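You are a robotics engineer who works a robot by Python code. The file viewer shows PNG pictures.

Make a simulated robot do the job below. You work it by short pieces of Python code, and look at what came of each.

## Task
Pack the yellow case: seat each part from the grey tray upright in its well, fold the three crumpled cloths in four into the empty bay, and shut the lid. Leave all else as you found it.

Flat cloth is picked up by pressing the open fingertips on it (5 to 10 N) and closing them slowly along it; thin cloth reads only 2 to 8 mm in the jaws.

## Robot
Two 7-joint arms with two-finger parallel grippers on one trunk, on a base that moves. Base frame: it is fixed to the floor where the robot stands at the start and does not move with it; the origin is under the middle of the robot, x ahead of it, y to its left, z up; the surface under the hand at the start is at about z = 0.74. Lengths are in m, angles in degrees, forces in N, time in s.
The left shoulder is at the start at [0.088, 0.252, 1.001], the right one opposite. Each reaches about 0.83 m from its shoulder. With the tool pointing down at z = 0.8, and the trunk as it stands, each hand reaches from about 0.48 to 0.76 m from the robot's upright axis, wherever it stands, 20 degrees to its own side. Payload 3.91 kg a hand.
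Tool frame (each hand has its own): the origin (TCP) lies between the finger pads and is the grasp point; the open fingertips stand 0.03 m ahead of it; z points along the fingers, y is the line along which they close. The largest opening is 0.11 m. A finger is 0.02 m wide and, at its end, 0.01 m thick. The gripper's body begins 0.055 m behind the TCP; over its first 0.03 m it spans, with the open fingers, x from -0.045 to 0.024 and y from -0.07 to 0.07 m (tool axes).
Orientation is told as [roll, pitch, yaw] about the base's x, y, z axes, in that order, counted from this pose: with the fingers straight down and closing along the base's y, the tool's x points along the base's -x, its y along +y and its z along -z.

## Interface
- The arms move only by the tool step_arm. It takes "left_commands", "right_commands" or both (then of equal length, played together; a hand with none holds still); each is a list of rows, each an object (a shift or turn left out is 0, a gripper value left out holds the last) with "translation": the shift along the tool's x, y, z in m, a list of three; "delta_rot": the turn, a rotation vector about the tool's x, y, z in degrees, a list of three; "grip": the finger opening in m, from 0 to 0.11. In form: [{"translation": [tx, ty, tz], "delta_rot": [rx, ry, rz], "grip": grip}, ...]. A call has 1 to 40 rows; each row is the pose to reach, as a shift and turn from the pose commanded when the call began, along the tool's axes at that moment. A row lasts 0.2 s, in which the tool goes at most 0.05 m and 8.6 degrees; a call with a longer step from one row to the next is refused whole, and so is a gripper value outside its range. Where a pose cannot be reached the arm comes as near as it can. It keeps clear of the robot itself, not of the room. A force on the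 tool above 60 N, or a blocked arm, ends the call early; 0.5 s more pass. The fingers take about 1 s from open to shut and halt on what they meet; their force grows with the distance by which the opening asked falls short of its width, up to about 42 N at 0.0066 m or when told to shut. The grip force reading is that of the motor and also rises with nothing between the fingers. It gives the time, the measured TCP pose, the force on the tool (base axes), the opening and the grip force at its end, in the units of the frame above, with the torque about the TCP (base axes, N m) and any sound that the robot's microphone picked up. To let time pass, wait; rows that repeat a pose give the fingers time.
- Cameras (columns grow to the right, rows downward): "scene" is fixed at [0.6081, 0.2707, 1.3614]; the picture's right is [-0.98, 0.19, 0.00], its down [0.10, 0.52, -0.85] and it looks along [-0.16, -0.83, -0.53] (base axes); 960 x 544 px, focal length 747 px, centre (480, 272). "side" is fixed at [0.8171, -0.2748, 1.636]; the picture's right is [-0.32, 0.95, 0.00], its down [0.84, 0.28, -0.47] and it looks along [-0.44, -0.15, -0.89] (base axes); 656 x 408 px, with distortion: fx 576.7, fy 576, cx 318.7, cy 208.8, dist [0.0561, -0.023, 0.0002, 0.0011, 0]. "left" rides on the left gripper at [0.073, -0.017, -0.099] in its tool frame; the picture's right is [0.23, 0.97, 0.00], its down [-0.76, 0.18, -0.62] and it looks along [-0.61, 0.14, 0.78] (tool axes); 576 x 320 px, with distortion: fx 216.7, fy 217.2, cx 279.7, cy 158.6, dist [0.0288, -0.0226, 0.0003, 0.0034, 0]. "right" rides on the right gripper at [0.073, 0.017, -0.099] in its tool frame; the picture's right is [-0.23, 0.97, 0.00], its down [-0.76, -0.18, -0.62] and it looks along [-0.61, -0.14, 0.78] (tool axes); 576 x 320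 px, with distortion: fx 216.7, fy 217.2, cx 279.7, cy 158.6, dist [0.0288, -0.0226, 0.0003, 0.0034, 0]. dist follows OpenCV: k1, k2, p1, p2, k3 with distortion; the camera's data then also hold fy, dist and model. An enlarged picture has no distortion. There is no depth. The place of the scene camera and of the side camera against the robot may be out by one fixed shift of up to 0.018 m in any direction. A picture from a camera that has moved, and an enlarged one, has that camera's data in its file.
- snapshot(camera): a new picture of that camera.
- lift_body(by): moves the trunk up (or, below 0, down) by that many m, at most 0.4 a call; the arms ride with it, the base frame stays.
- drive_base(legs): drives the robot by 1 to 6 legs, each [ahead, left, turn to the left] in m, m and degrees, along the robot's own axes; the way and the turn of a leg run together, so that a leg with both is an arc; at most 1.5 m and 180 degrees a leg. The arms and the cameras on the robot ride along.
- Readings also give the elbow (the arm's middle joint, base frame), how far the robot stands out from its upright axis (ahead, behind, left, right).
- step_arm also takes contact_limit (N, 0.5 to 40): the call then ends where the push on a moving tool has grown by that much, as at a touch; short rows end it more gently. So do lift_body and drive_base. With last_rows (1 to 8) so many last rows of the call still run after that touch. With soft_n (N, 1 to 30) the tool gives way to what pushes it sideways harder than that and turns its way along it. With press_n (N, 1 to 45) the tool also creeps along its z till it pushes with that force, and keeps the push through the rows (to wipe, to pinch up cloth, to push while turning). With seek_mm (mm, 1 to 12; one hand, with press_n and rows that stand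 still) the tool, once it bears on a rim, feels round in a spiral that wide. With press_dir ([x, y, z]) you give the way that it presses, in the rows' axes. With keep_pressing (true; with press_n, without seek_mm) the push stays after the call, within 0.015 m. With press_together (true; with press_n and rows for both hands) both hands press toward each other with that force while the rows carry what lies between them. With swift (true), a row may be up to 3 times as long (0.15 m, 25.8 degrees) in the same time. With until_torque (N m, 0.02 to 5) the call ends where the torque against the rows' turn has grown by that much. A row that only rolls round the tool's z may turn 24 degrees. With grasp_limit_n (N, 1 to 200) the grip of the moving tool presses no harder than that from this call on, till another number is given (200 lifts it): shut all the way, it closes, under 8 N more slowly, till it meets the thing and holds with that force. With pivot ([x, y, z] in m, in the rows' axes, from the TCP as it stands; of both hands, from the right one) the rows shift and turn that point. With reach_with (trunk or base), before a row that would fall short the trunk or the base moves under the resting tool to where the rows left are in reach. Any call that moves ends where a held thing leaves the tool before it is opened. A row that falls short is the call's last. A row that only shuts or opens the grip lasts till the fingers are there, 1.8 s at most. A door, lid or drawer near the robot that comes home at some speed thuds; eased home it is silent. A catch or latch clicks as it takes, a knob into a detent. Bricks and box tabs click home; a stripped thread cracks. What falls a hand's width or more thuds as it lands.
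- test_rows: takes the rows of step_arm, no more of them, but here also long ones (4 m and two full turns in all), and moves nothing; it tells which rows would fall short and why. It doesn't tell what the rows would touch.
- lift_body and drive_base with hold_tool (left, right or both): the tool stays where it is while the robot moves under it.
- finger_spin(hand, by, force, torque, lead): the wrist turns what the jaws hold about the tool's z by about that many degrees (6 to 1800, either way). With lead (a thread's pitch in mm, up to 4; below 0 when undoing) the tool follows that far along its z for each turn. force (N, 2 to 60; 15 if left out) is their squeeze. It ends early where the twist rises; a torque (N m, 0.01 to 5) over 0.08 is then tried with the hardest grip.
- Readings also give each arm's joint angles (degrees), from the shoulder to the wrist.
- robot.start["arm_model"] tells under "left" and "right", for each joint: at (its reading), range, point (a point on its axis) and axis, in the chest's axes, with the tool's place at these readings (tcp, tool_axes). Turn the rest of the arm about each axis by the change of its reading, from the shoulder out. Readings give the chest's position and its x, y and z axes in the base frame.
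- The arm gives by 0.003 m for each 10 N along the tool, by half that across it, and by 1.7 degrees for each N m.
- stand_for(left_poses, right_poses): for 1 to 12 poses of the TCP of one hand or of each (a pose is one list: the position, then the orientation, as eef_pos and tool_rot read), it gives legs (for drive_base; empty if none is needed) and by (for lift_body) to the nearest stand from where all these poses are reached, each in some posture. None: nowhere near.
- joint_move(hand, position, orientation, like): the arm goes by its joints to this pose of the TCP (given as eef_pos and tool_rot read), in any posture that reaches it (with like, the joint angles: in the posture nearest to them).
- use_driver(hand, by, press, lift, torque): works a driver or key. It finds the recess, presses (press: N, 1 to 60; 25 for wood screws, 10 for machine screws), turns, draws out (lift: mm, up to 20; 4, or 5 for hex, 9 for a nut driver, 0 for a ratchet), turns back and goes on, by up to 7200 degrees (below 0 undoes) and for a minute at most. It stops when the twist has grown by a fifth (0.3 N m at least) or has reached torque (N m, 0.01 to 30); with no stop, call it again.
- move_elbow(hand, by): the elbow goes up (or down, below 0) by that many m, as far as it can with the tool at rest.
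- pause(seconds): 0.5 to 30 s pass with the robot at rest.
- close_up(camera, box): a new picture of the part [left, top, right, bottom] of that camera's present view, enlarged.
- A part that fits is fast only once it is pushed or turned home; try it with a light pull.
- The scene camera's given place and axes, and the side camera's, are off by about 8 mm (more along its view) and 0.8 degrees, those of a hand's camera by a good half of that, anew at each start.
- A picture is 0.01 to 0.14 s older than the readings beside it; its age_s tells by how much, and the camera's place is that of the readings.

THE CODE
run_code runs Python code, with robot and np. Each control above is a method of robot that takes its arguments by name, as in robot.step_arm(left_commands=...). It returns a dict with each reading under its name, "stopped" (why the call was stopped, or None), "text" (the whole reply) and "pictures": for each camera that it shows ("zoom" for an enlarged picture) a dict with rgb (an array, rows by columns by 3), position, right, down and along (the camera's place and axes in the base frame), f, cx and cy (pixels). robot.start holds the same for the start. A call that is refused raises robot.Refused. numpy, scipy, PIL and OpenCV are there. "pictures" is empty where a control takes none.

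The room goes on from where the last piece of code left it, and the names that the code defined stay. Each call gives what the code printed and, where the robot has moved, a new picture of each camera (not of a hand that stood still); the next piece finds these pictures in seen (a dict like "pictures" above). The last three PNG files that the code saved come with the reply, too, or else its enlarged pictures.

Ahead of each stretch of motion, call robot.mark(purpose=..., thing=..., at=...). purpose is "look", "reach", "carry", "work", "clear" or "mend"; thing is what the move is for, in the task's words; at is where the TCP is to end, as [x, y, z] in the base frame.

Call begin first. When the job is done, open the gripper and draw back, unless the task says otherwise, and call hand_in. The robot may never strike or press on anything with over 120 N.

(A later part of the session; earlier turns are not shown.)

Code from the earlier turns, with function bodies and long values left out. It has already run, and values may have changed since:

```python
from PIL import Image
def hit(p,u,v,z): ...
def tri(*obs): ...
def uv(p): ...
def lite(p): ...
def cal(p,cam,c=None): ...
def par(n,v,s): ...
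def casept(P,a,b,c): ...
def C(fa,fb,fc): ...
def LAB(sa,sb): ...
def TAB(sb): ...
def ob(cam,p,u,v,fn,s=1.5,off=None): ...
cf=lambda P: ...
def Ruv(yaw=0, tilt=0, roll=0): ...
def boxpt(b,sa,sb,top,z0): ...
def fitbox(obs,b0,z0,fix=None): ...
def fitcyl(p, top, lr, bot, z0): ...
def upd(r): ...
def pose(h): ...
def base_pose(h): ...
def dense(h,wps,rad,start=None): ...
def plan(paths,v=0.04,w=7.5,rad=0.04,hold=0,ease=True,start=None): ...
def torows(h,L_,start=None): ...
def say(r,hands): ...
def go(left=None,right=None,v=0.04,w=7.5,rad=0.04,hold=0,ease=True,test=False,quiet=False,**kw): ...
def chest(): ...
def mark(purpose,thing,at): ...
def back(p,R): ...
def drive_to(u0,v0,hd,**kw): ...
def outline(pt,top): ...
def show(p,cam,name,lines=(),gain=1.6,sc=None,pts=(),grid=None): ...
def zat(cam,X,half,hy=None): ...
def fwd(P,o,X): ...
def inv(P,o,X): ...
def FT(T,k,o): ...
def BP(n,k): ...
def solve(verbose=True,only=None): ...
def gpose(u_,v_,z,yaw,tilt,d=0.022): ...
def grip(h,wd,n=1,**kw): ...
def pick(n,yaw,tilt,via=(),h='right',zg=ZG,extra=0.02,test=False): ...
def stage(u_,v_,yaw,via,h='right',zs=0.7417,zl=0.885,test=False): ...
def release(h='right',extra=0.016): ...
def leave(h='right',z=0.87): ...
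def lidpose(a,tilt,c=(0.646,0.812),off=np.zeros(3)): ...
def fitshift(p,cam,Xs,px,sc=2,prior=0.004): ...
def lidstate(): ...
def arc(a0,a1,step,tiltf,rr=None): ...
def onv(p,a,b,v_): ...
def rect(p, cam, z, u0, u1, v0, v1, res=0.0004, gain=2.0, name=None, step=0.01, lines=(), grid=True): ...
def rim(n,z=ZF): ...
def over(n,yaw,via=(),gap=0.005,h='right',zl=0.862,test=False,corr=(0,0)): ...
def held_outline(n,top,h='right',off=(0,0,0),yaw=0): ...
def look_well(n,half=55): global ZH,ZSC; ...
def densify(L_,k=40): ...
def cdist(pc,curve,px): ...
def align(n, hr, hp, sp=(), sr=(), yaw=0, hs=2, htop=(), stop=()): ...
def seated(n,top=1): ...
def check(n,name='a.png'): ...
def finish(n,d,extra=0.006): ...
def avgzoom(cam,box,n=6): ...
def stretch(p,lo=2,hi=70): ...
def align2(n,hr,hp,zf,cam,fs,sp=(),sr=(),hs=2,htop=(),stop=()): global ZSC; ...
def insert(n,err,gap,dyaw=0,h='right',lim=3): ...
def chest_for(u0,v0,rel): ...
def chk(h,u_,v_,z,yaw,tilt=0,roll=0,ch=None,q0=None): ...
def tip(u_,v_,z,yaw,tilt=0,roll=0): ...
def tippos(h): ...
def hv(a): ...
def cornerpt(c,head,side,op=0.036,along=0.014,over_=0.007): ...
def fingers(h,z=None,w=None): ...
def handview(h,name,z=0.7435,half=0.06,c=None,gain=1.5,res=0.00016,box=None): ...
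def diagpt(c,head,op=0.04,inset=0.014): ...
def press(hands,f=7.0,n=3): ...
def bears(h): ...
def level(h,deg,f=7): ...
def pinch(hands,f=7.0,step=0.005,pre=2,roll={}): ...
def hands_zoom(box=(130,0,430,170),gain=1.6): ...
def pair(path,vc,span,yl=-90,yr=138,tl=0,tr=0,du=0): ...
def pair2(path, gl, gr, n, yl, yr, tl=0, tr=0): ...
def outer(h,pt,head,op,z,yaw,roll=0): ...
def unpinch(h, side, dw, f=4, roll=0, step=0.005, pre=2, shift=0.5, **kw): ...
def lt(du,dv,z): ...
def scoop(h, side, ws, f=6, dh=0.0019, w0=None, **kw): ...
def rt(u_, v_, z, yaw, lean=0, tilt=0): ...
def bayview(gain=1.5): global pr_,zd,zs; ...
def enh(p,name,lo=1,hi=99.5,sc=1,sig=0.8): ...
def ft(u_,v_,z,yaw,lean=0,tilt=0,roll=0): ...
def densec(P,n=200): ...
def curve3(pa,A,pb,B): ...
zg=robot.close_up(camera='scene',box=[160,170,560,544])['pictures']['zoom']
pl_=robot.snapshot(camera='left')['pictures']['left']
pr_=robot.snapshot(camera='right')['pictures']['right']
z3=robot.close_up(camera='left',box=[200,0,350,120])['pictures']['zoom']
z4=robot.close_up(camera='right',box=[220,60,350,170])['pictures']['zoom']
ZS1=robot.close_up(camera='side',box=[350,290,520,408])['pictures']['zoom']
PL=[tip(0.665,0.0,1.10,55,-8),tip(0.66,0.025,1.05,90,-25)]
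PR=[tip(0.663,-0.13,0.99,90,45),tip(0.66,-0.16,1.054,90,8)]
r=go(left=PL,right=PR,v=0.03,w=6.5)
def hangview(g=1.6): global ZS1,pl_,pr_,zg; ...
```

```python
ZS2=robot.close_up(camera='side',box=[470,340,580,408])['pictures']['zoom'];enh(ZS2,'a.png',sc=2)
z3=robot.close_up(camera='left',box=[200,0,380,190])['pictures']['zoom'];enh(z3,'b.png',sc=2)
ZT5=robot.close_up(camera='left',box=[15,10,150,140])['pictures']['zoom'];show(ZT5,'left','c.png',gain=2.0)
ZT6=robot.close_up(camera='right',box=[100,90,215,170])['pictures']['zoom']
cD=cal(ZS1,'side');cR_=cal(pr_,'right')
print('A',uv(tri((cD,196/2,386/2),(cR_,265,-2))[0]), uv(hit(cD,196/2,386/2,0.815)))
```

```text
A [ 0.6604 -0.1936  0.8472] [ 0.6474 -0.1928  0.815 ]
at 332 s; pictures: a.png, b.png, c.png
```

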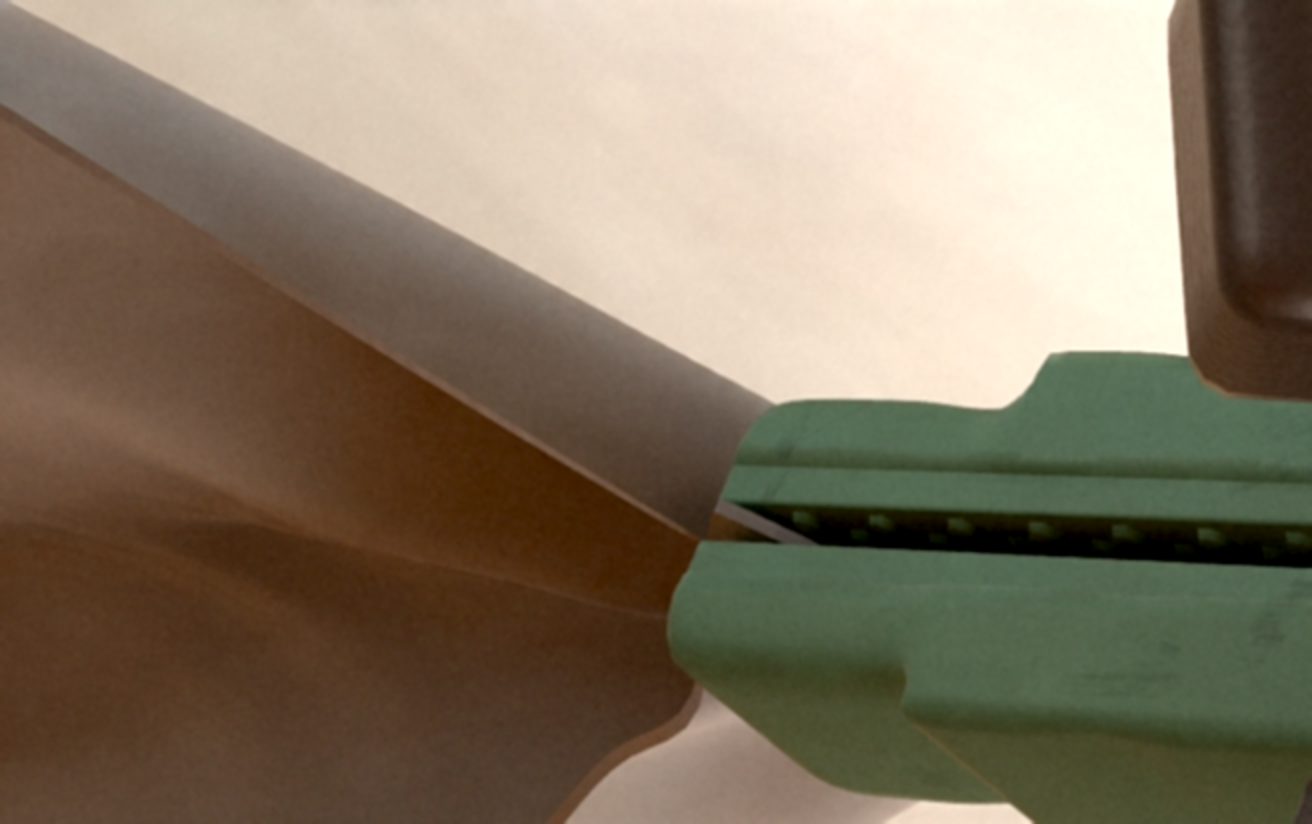

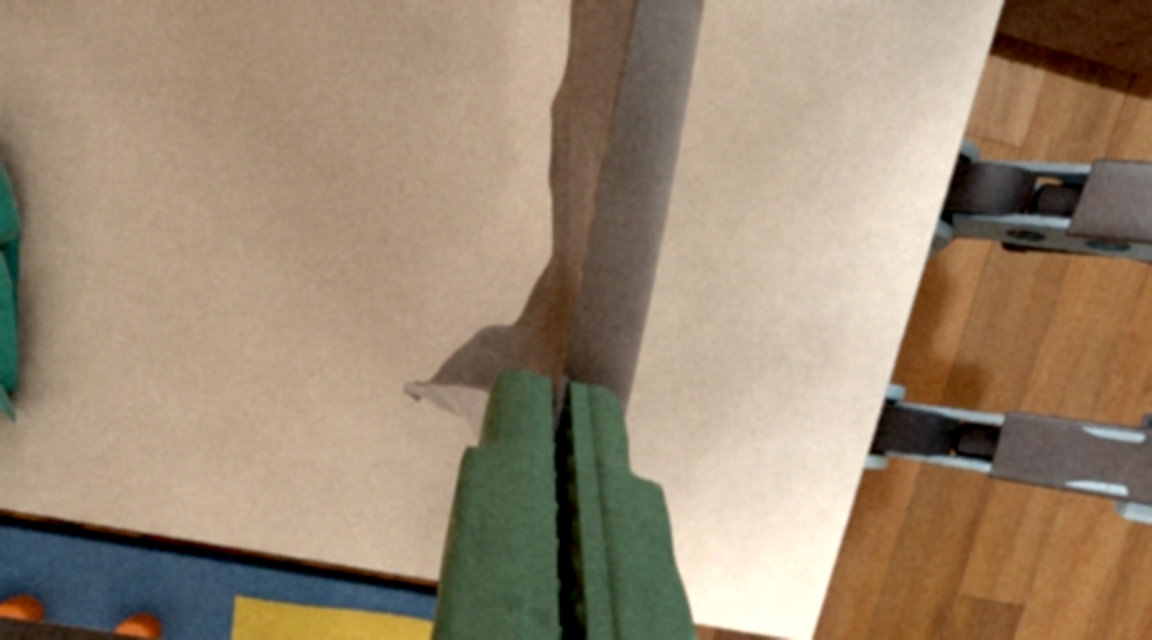

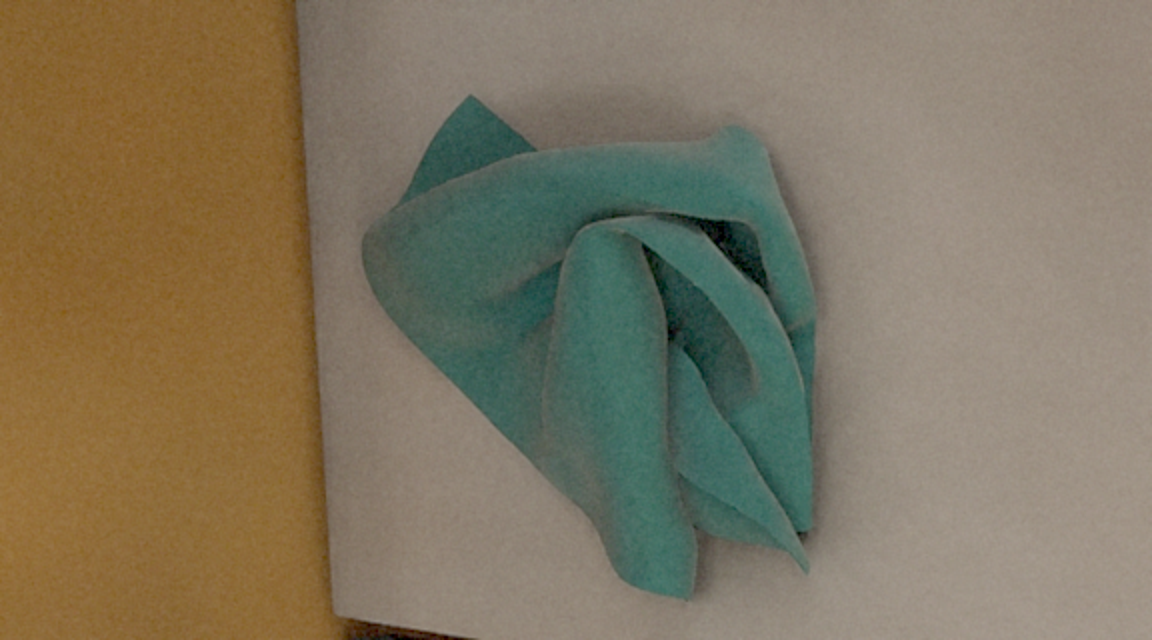

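```python
PL=[tip(0.66,0.0,0.99,90,-55),tip(0.66,-0.055,0.957,90,-85)]
PR=[tip(0.66,-0.14,1.10,90,-5),tip(0.66,-0.115,1.128,90,-22)]
go(left=PL,right=PR,test=True)
mark('mend','grey cloth',PL[-1][0])
r=go(left=PL,right=PR,v=0.025,w=7)
hangview()
```

```text
10 rows: right hand would fall short: row 8, 9, 10 (row 8: joint 1, 6 at its end (1 is at the shoulder); short by 0.005 m and 2.0 degrees; the last pose is in reach with the trunk moved by 0.15 m; with reach_with the robot looks for a place from which the rows are in reach)
t=334.4 left uvz=[ 0.6596 -0.01    0.9743] rpy=[ 0.6 75.9 90.6] F=[0.2 0.4 0.9] w=0.0019 gf=41.8 el=[0.44 0.39 0.99] | right uvz=[ 0.6608 -0.1182  1.1444] rpy=[-0.1 14.9 89.9] F=[ 0.1  0.2 -1.6] w=0.0019 gf=42.0 el=[ 0.47 -0.29  1.23] | 
   > right hand out of reach, approached as far as the arm can: row 8 (row 8: joint 1, 6 at its end (1 is at the shoulder); short by 0.005 m and 2.0 degrees) / left joints allow a turn about the tool's z of: [310.0, -60.0] / right joints allow a turn about the tool's z of: [210.0, -130.0]
at 336 s; pictures: scene, right, left, side, a.png, b.png, c.png
```

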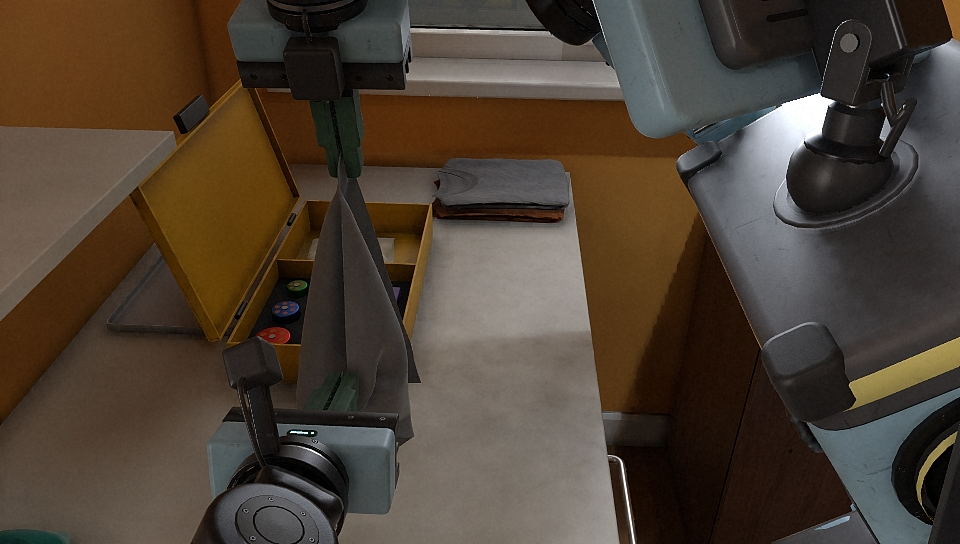

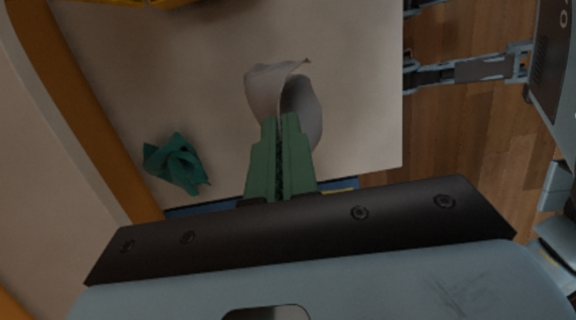

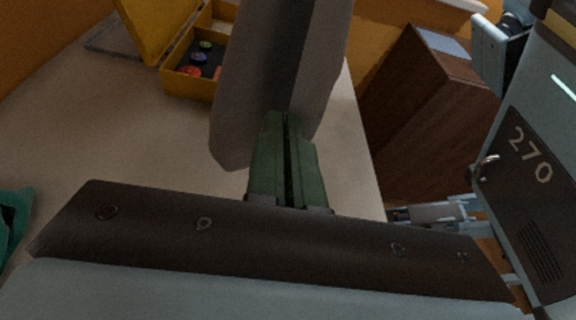

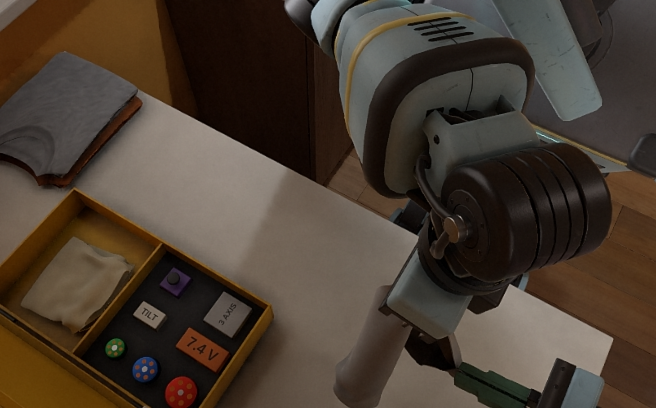

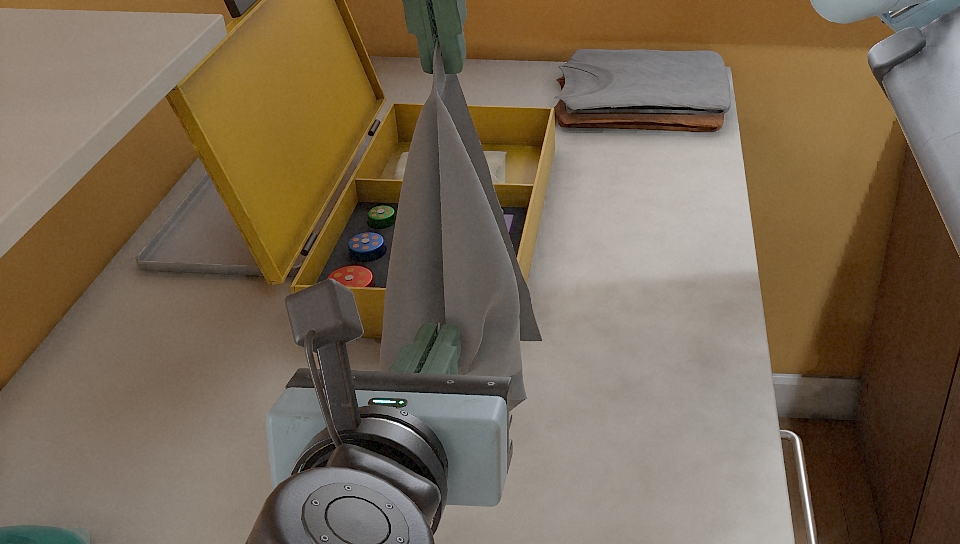

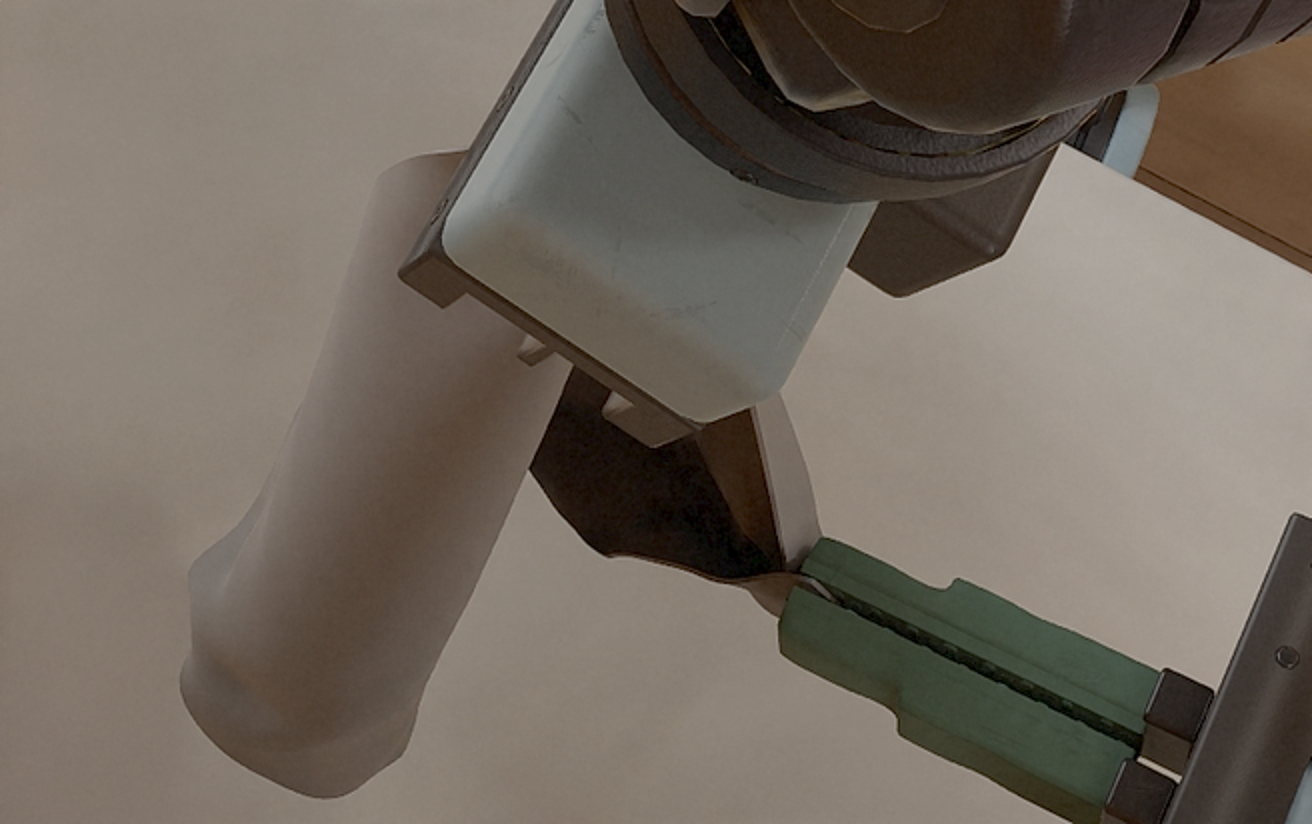

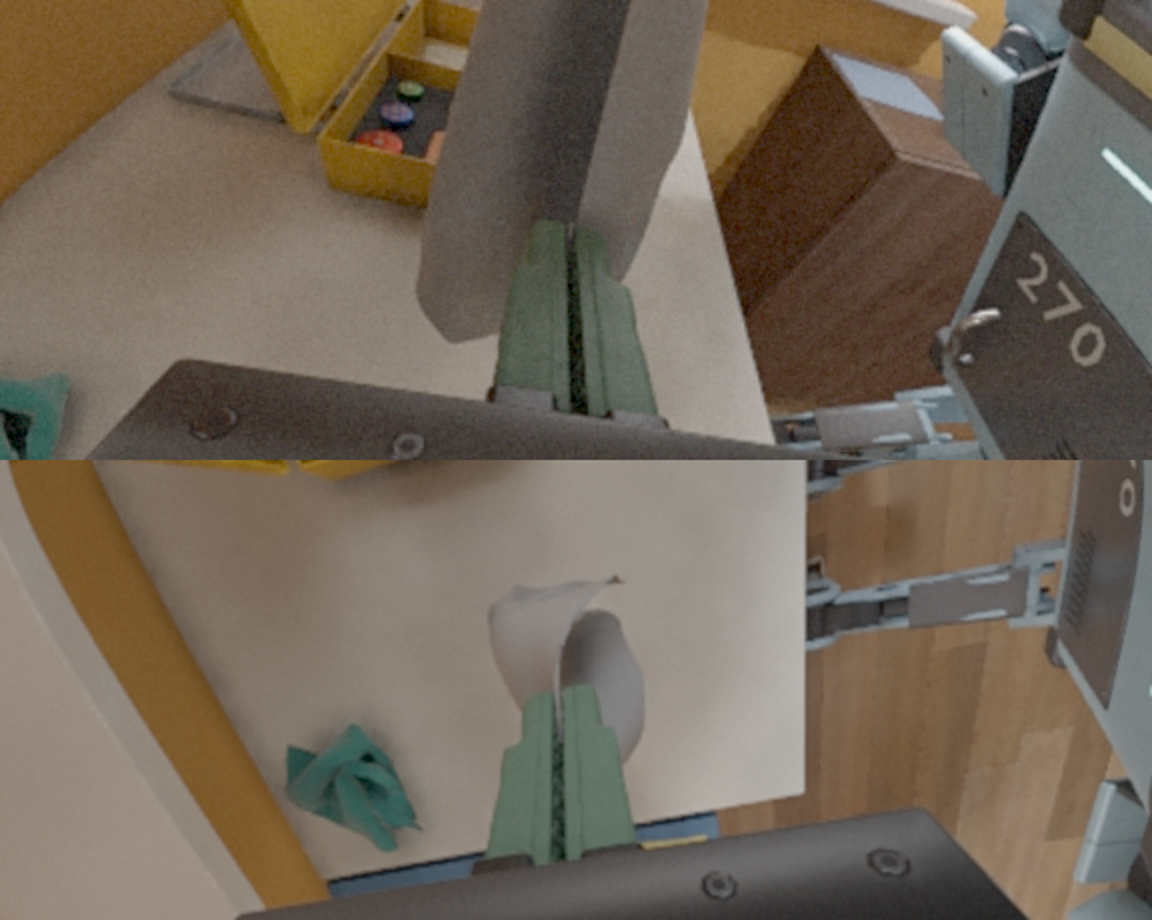

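```python
def gos(**kw):
    # test first; move only if every row is in reach
    k={a:b for a,b in kw.items() if a in('left','right','v','w','rad','ease')}
    t=go(test=True,**k)
    if 'every row is in reach' not in t['text']: raise RuntimeError('not in reach')
    return go(**kw)
t0=tippos('left');print(t0)
r=go(left=[tip(t0[0],t0[1],t0[2],90,-76)+(0.04,),tip(t0[0],t0[1]+0.005,t0[2]-0.005,90,-78)],v=0.002,ease=False)
robot.pause(seconds=0.6)
def lookB():
    global zg,ZS1,z3
    zg=robot.close_up(camera='scene',box=[230,270,480,470])['pictures']['zoom'];enh(zg,'a.png')
    ZS1=robot.close_up(camera='side',box=[380,310,520,408])['pictures']['zoom'];enh(ZS1,'b.png',sc=2)
    z3=robot.close_up(camera='left',box=[170,30,410,220])['pictures']['zoom'];enh(z3,'c.png',sc=2)
lookB()
```

```text
[ 0.6596 -0.0391  0.967 ]
t=339.4 left uvz=[ 0.6592 -0.0039  0.9681] rpy=[ 0.6 77.8 90.8] F=[ 0.3 -0.2  1.6] w=0.0019 gf=42.4 el=[0.44 0.39 0.96] | 
   > left joints allow a turn about the tool's z of: [310.0, -70.0]
at 341 s; pictures: scene, left, side, a.png, b.png, c.png
```

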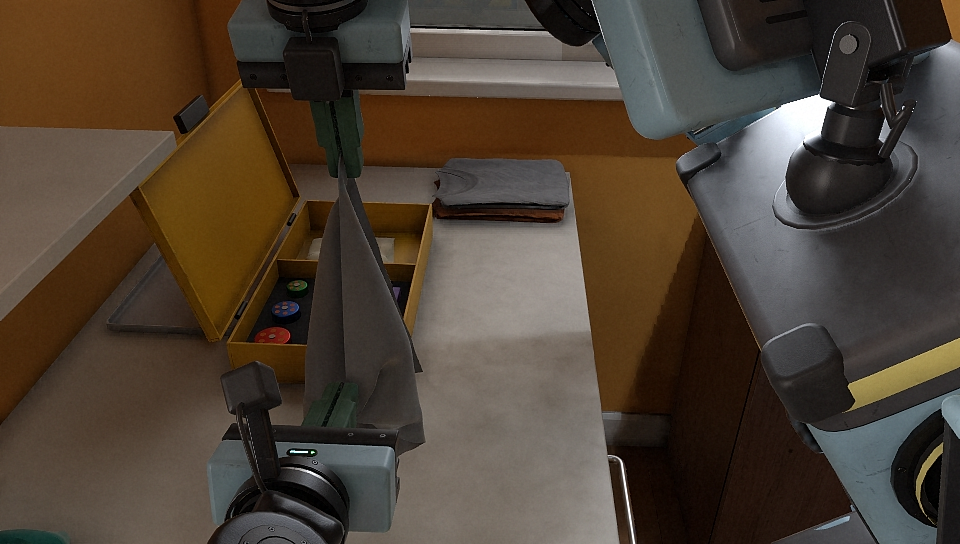

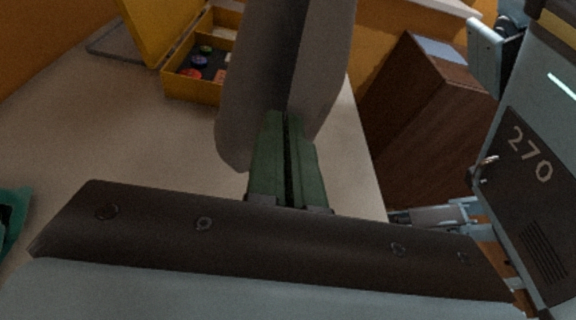

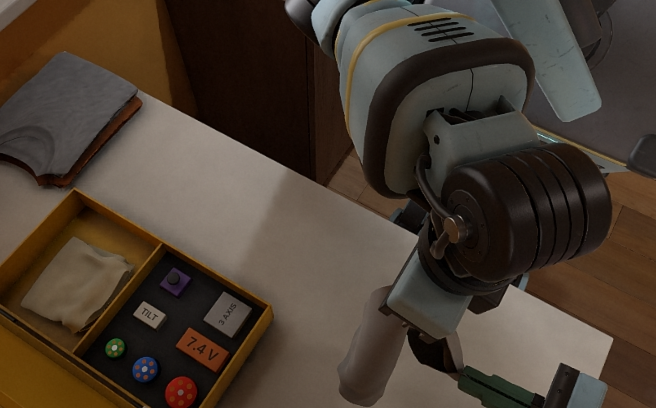

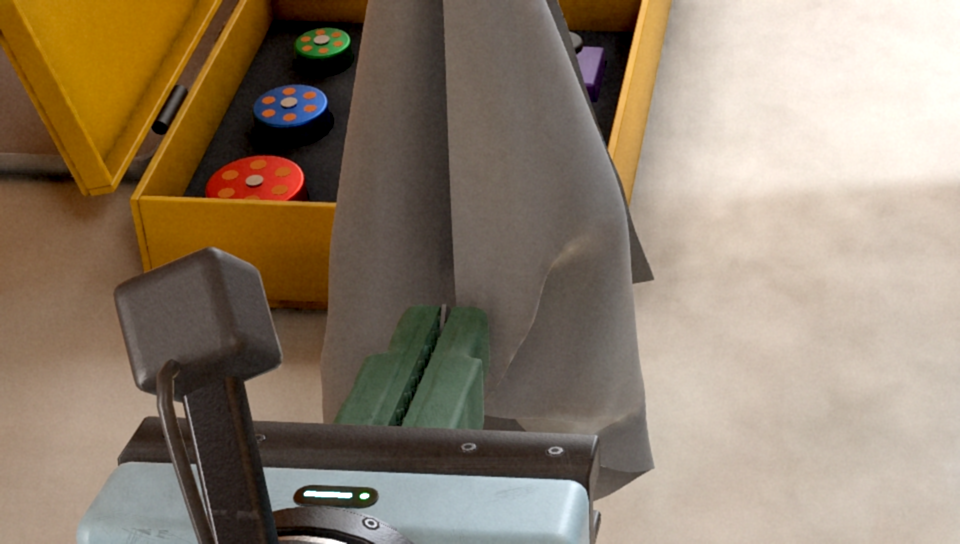

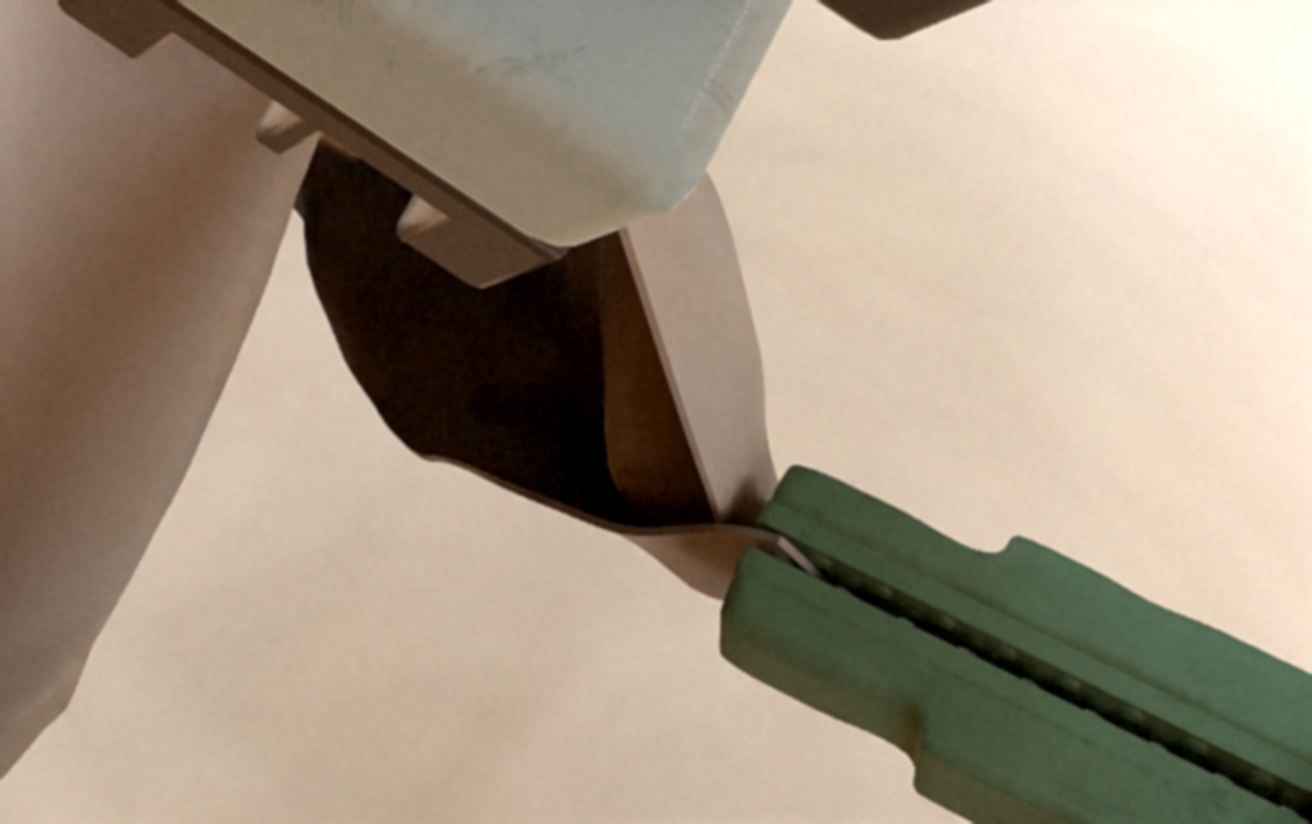

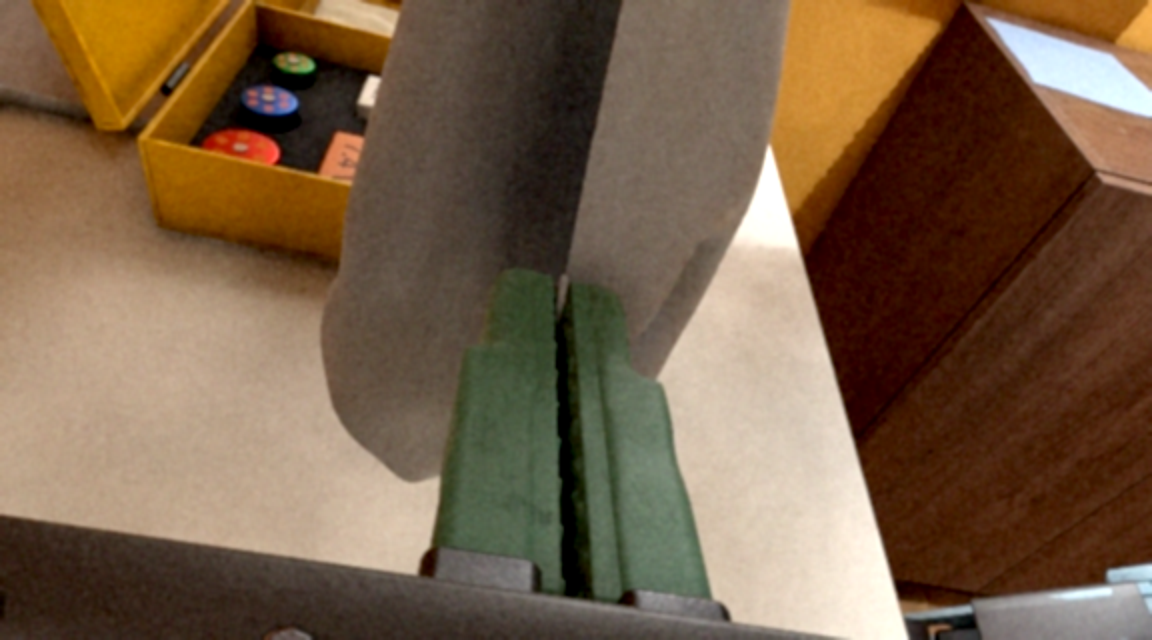

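```python
r=grip('left',0.04);say(r,['left'])
robot.pause(seconds=0.6)
lookB()
```

```text
t=343.3 left uvz=[ 0.6592 -0.004   0.9682] rpy=[ 0.6 77.8 90.6] F=[0.1 0.  0.7] w=0.0399 gf=0.1 el=[0.44 0.39 0.96] | 
   > left joints allow a turn about the tool's z of: [310.0, -70.0]
at 345 s; pictures: scene, left, side, a.png, b.png, c.png
```

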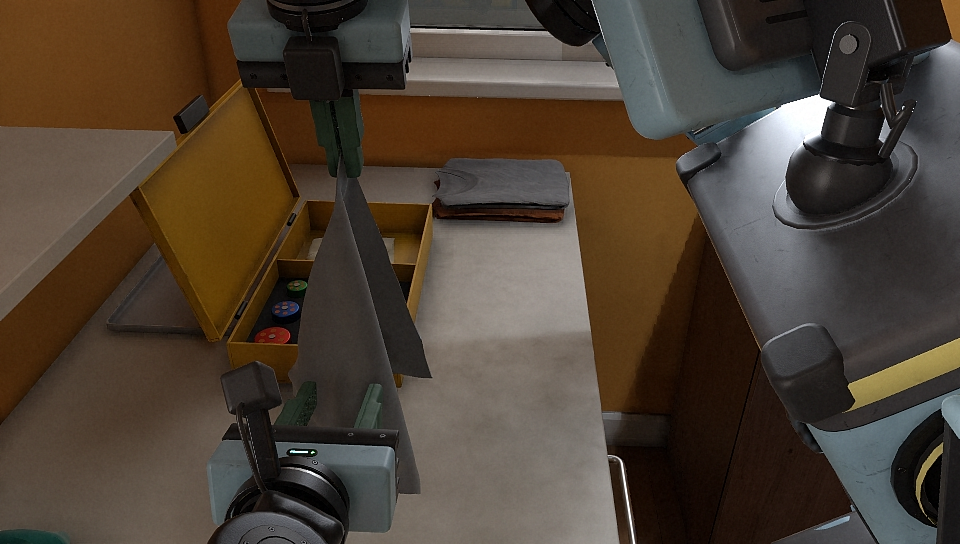

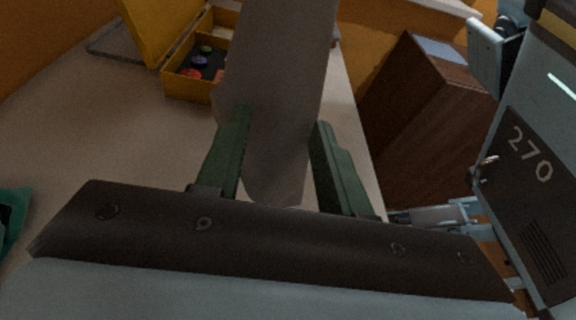

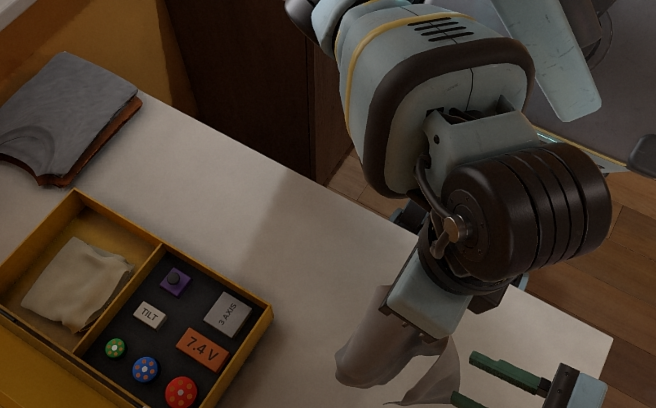

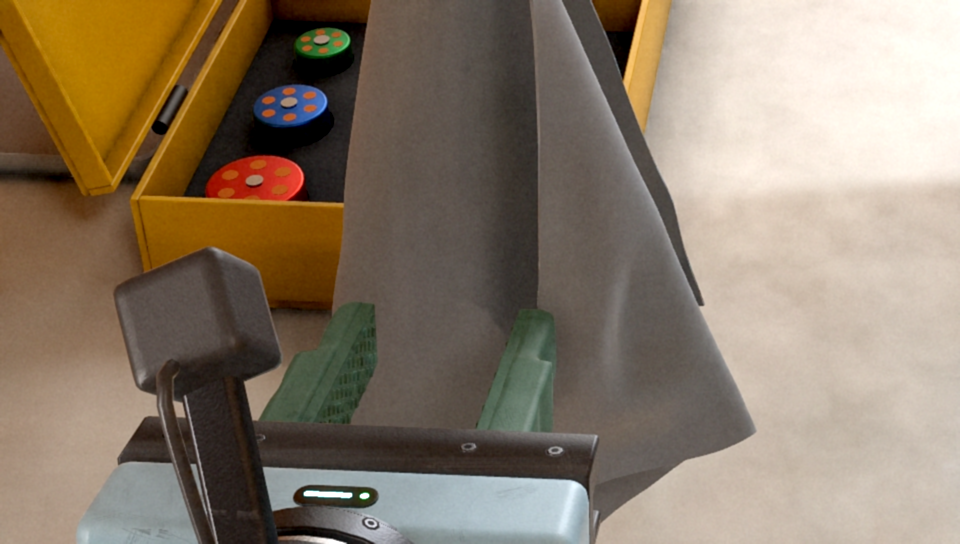

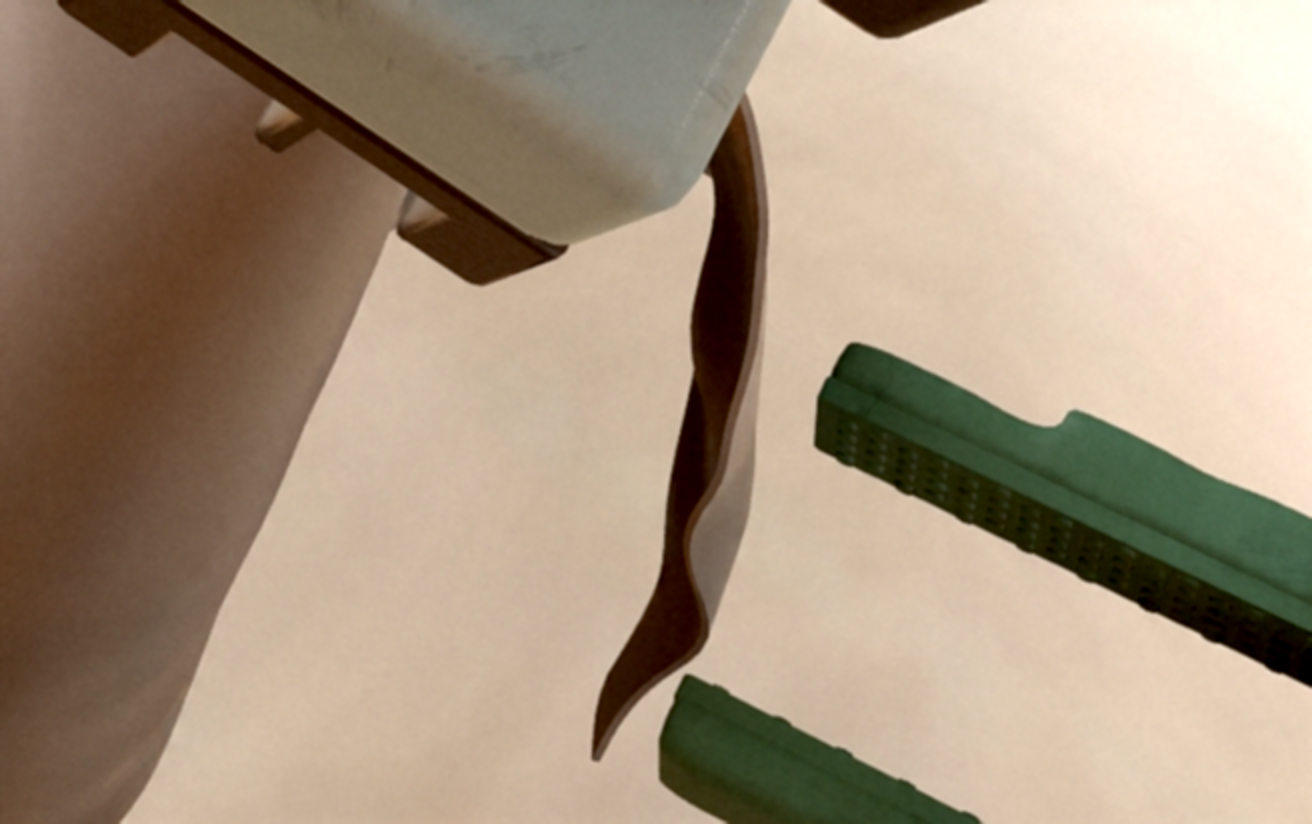

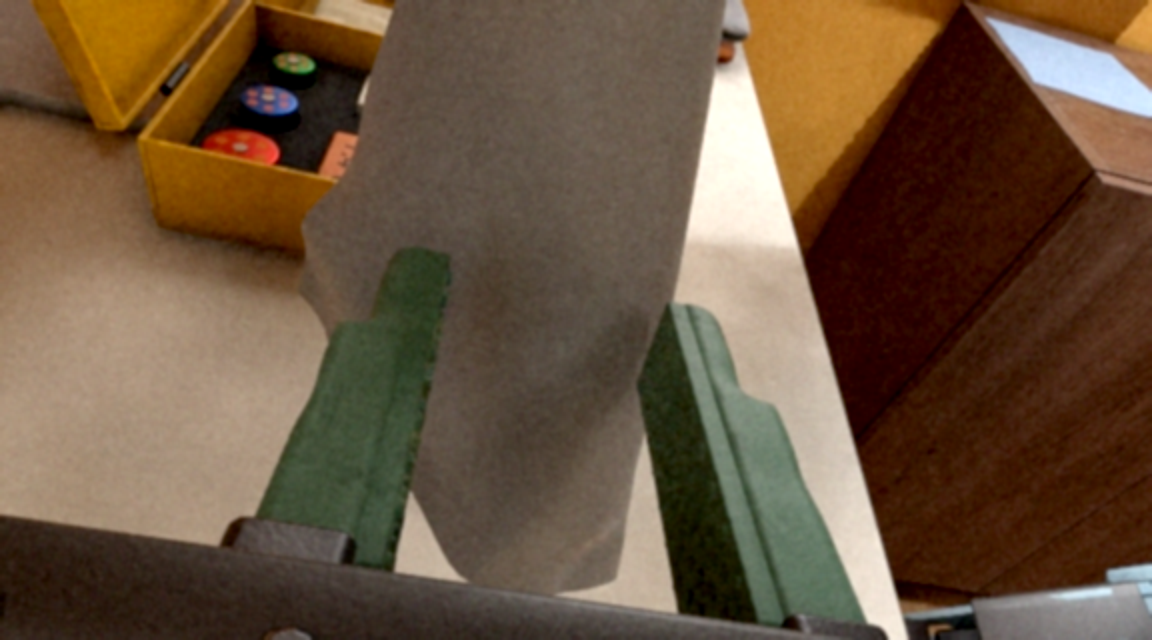

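```python
r=upd(robot.pause(seconds=2.5))
zg=robot.close_up(camera='scene',box=[200,240,500,520])['pictures']['zoom'];enh(zg,'a.png')
ZS1=robot.close_up(camera='side',box=[320,290,520,408])['pictures']['zoom'];enh(ZS1,'b.png',sc=2)
z3=robot.close_up(camera='left',box=[170,30,410,220])['pictures']['zoom'];enh(z3,'c.png',sc=2)
z4=robot.close_up(camera='right',box=[200,30,380,190])['pictures']['zoom']
```

```text
at 352 s; pictures: scene, side, a.png, b.png, c.png
```

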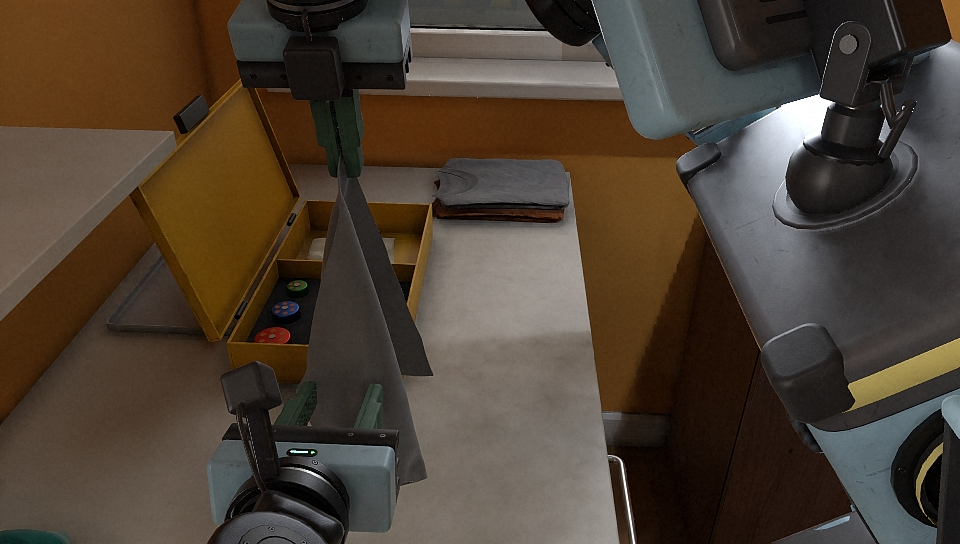

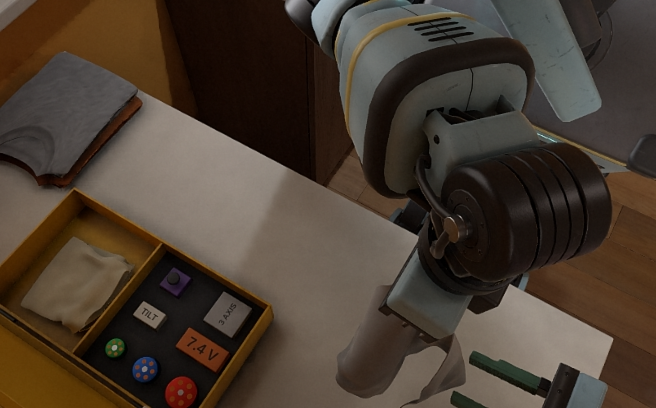

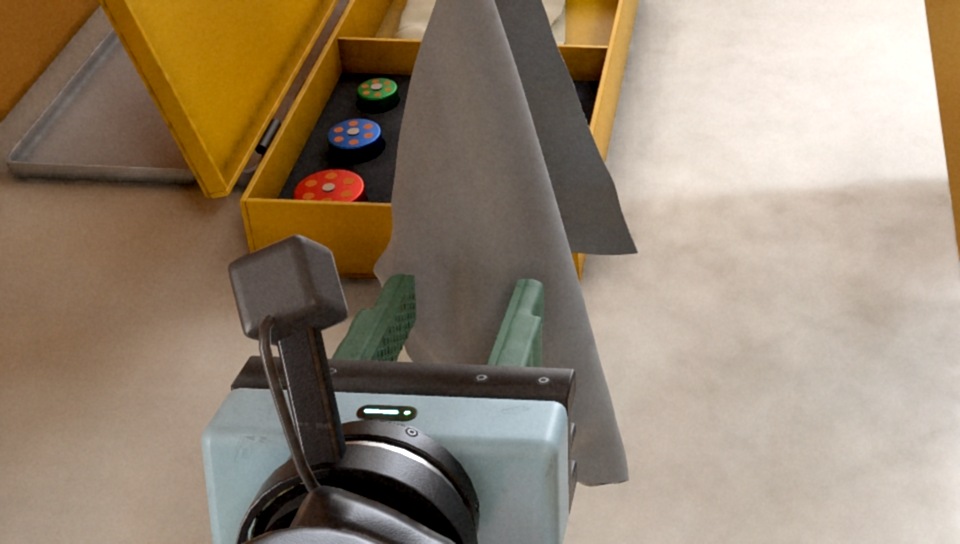

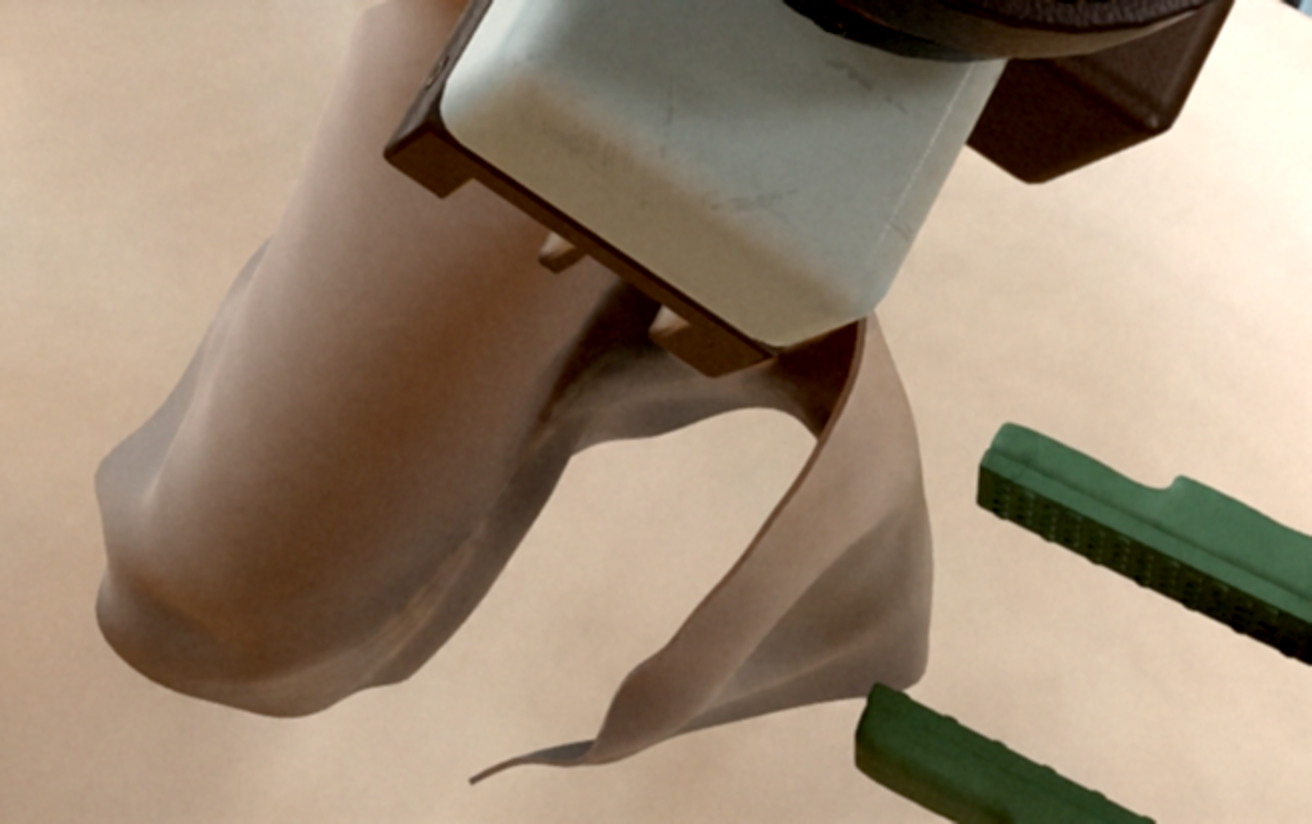

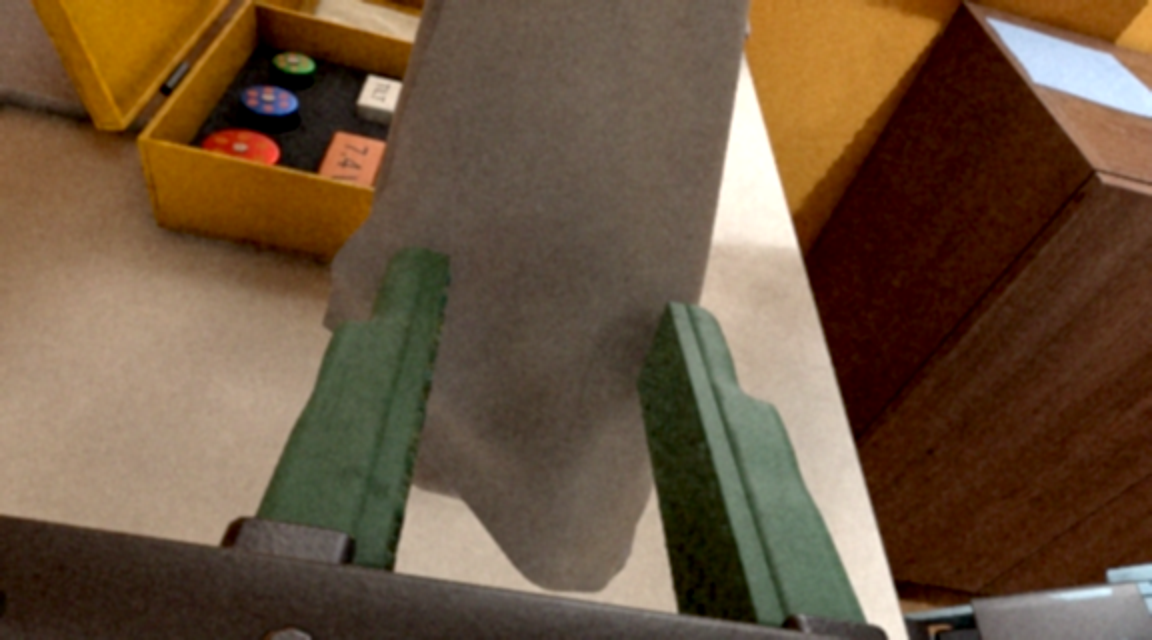

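```python
tr=tippos('right');print(tr)
mark('reach','grey cloth',tip(0.66,-0.06,0.92,90,-85)[0])
r=gos(right=[tip(0.66,-0.125,1.117,150,-15),tip(0.66,-0.125,1.117,212,-15)],left=[tip(0.66,0.005,0.95,90,-80),tip(0.66,0.01,0.93,90,-85)],v=0.02,w=6)
r=upd(robot.pause(seconds=2.0))
def lookB():
    global zg,ZS1,z3
    zg=robot.close_up(camera='scene',box=[200,240,500,520])['pictures']['zoom'];enh(zg,'a.png')
    ZS1=robot.close_up(camera='side',box=[340,280,550,408])['pictures']['zoom'];enh(ZS1,'b.png',sc=2)
    z3=robot.close_up(camera='left',box=[170,0,410,190])['pictures']['zoom'];enh(z3,'c.png',sc=2)
lookB()
```

```text
[ 0.6606 -0.1259  1.1151]
22 rows: every row is in reach
t=357.1 left uvz=[0.6601 0.0401 0.9329] rpy=[-3.  85.1 86.9] F=[0.1 0.  0.6] w=0.0399 gf=0.0 el=[0.41 0.4  0.9 ] | right uvz=[ 0.6534 -0.1294  1.1462] rpy=[  -0.1   15.3 -147.8] F=[-0.1 -0.  -0.8] w=0.0019 gf=42.1 el=[ 0.5  -0.42  1.21] | 
   > left joints allow a turn about the tool's z of: [300.0, -70.0] / right joints allow a turn about the tool's z of: [320.0, -30.0]
at 360 s; pictures: scene, right, left, side, a.png, b.png, c.png
```

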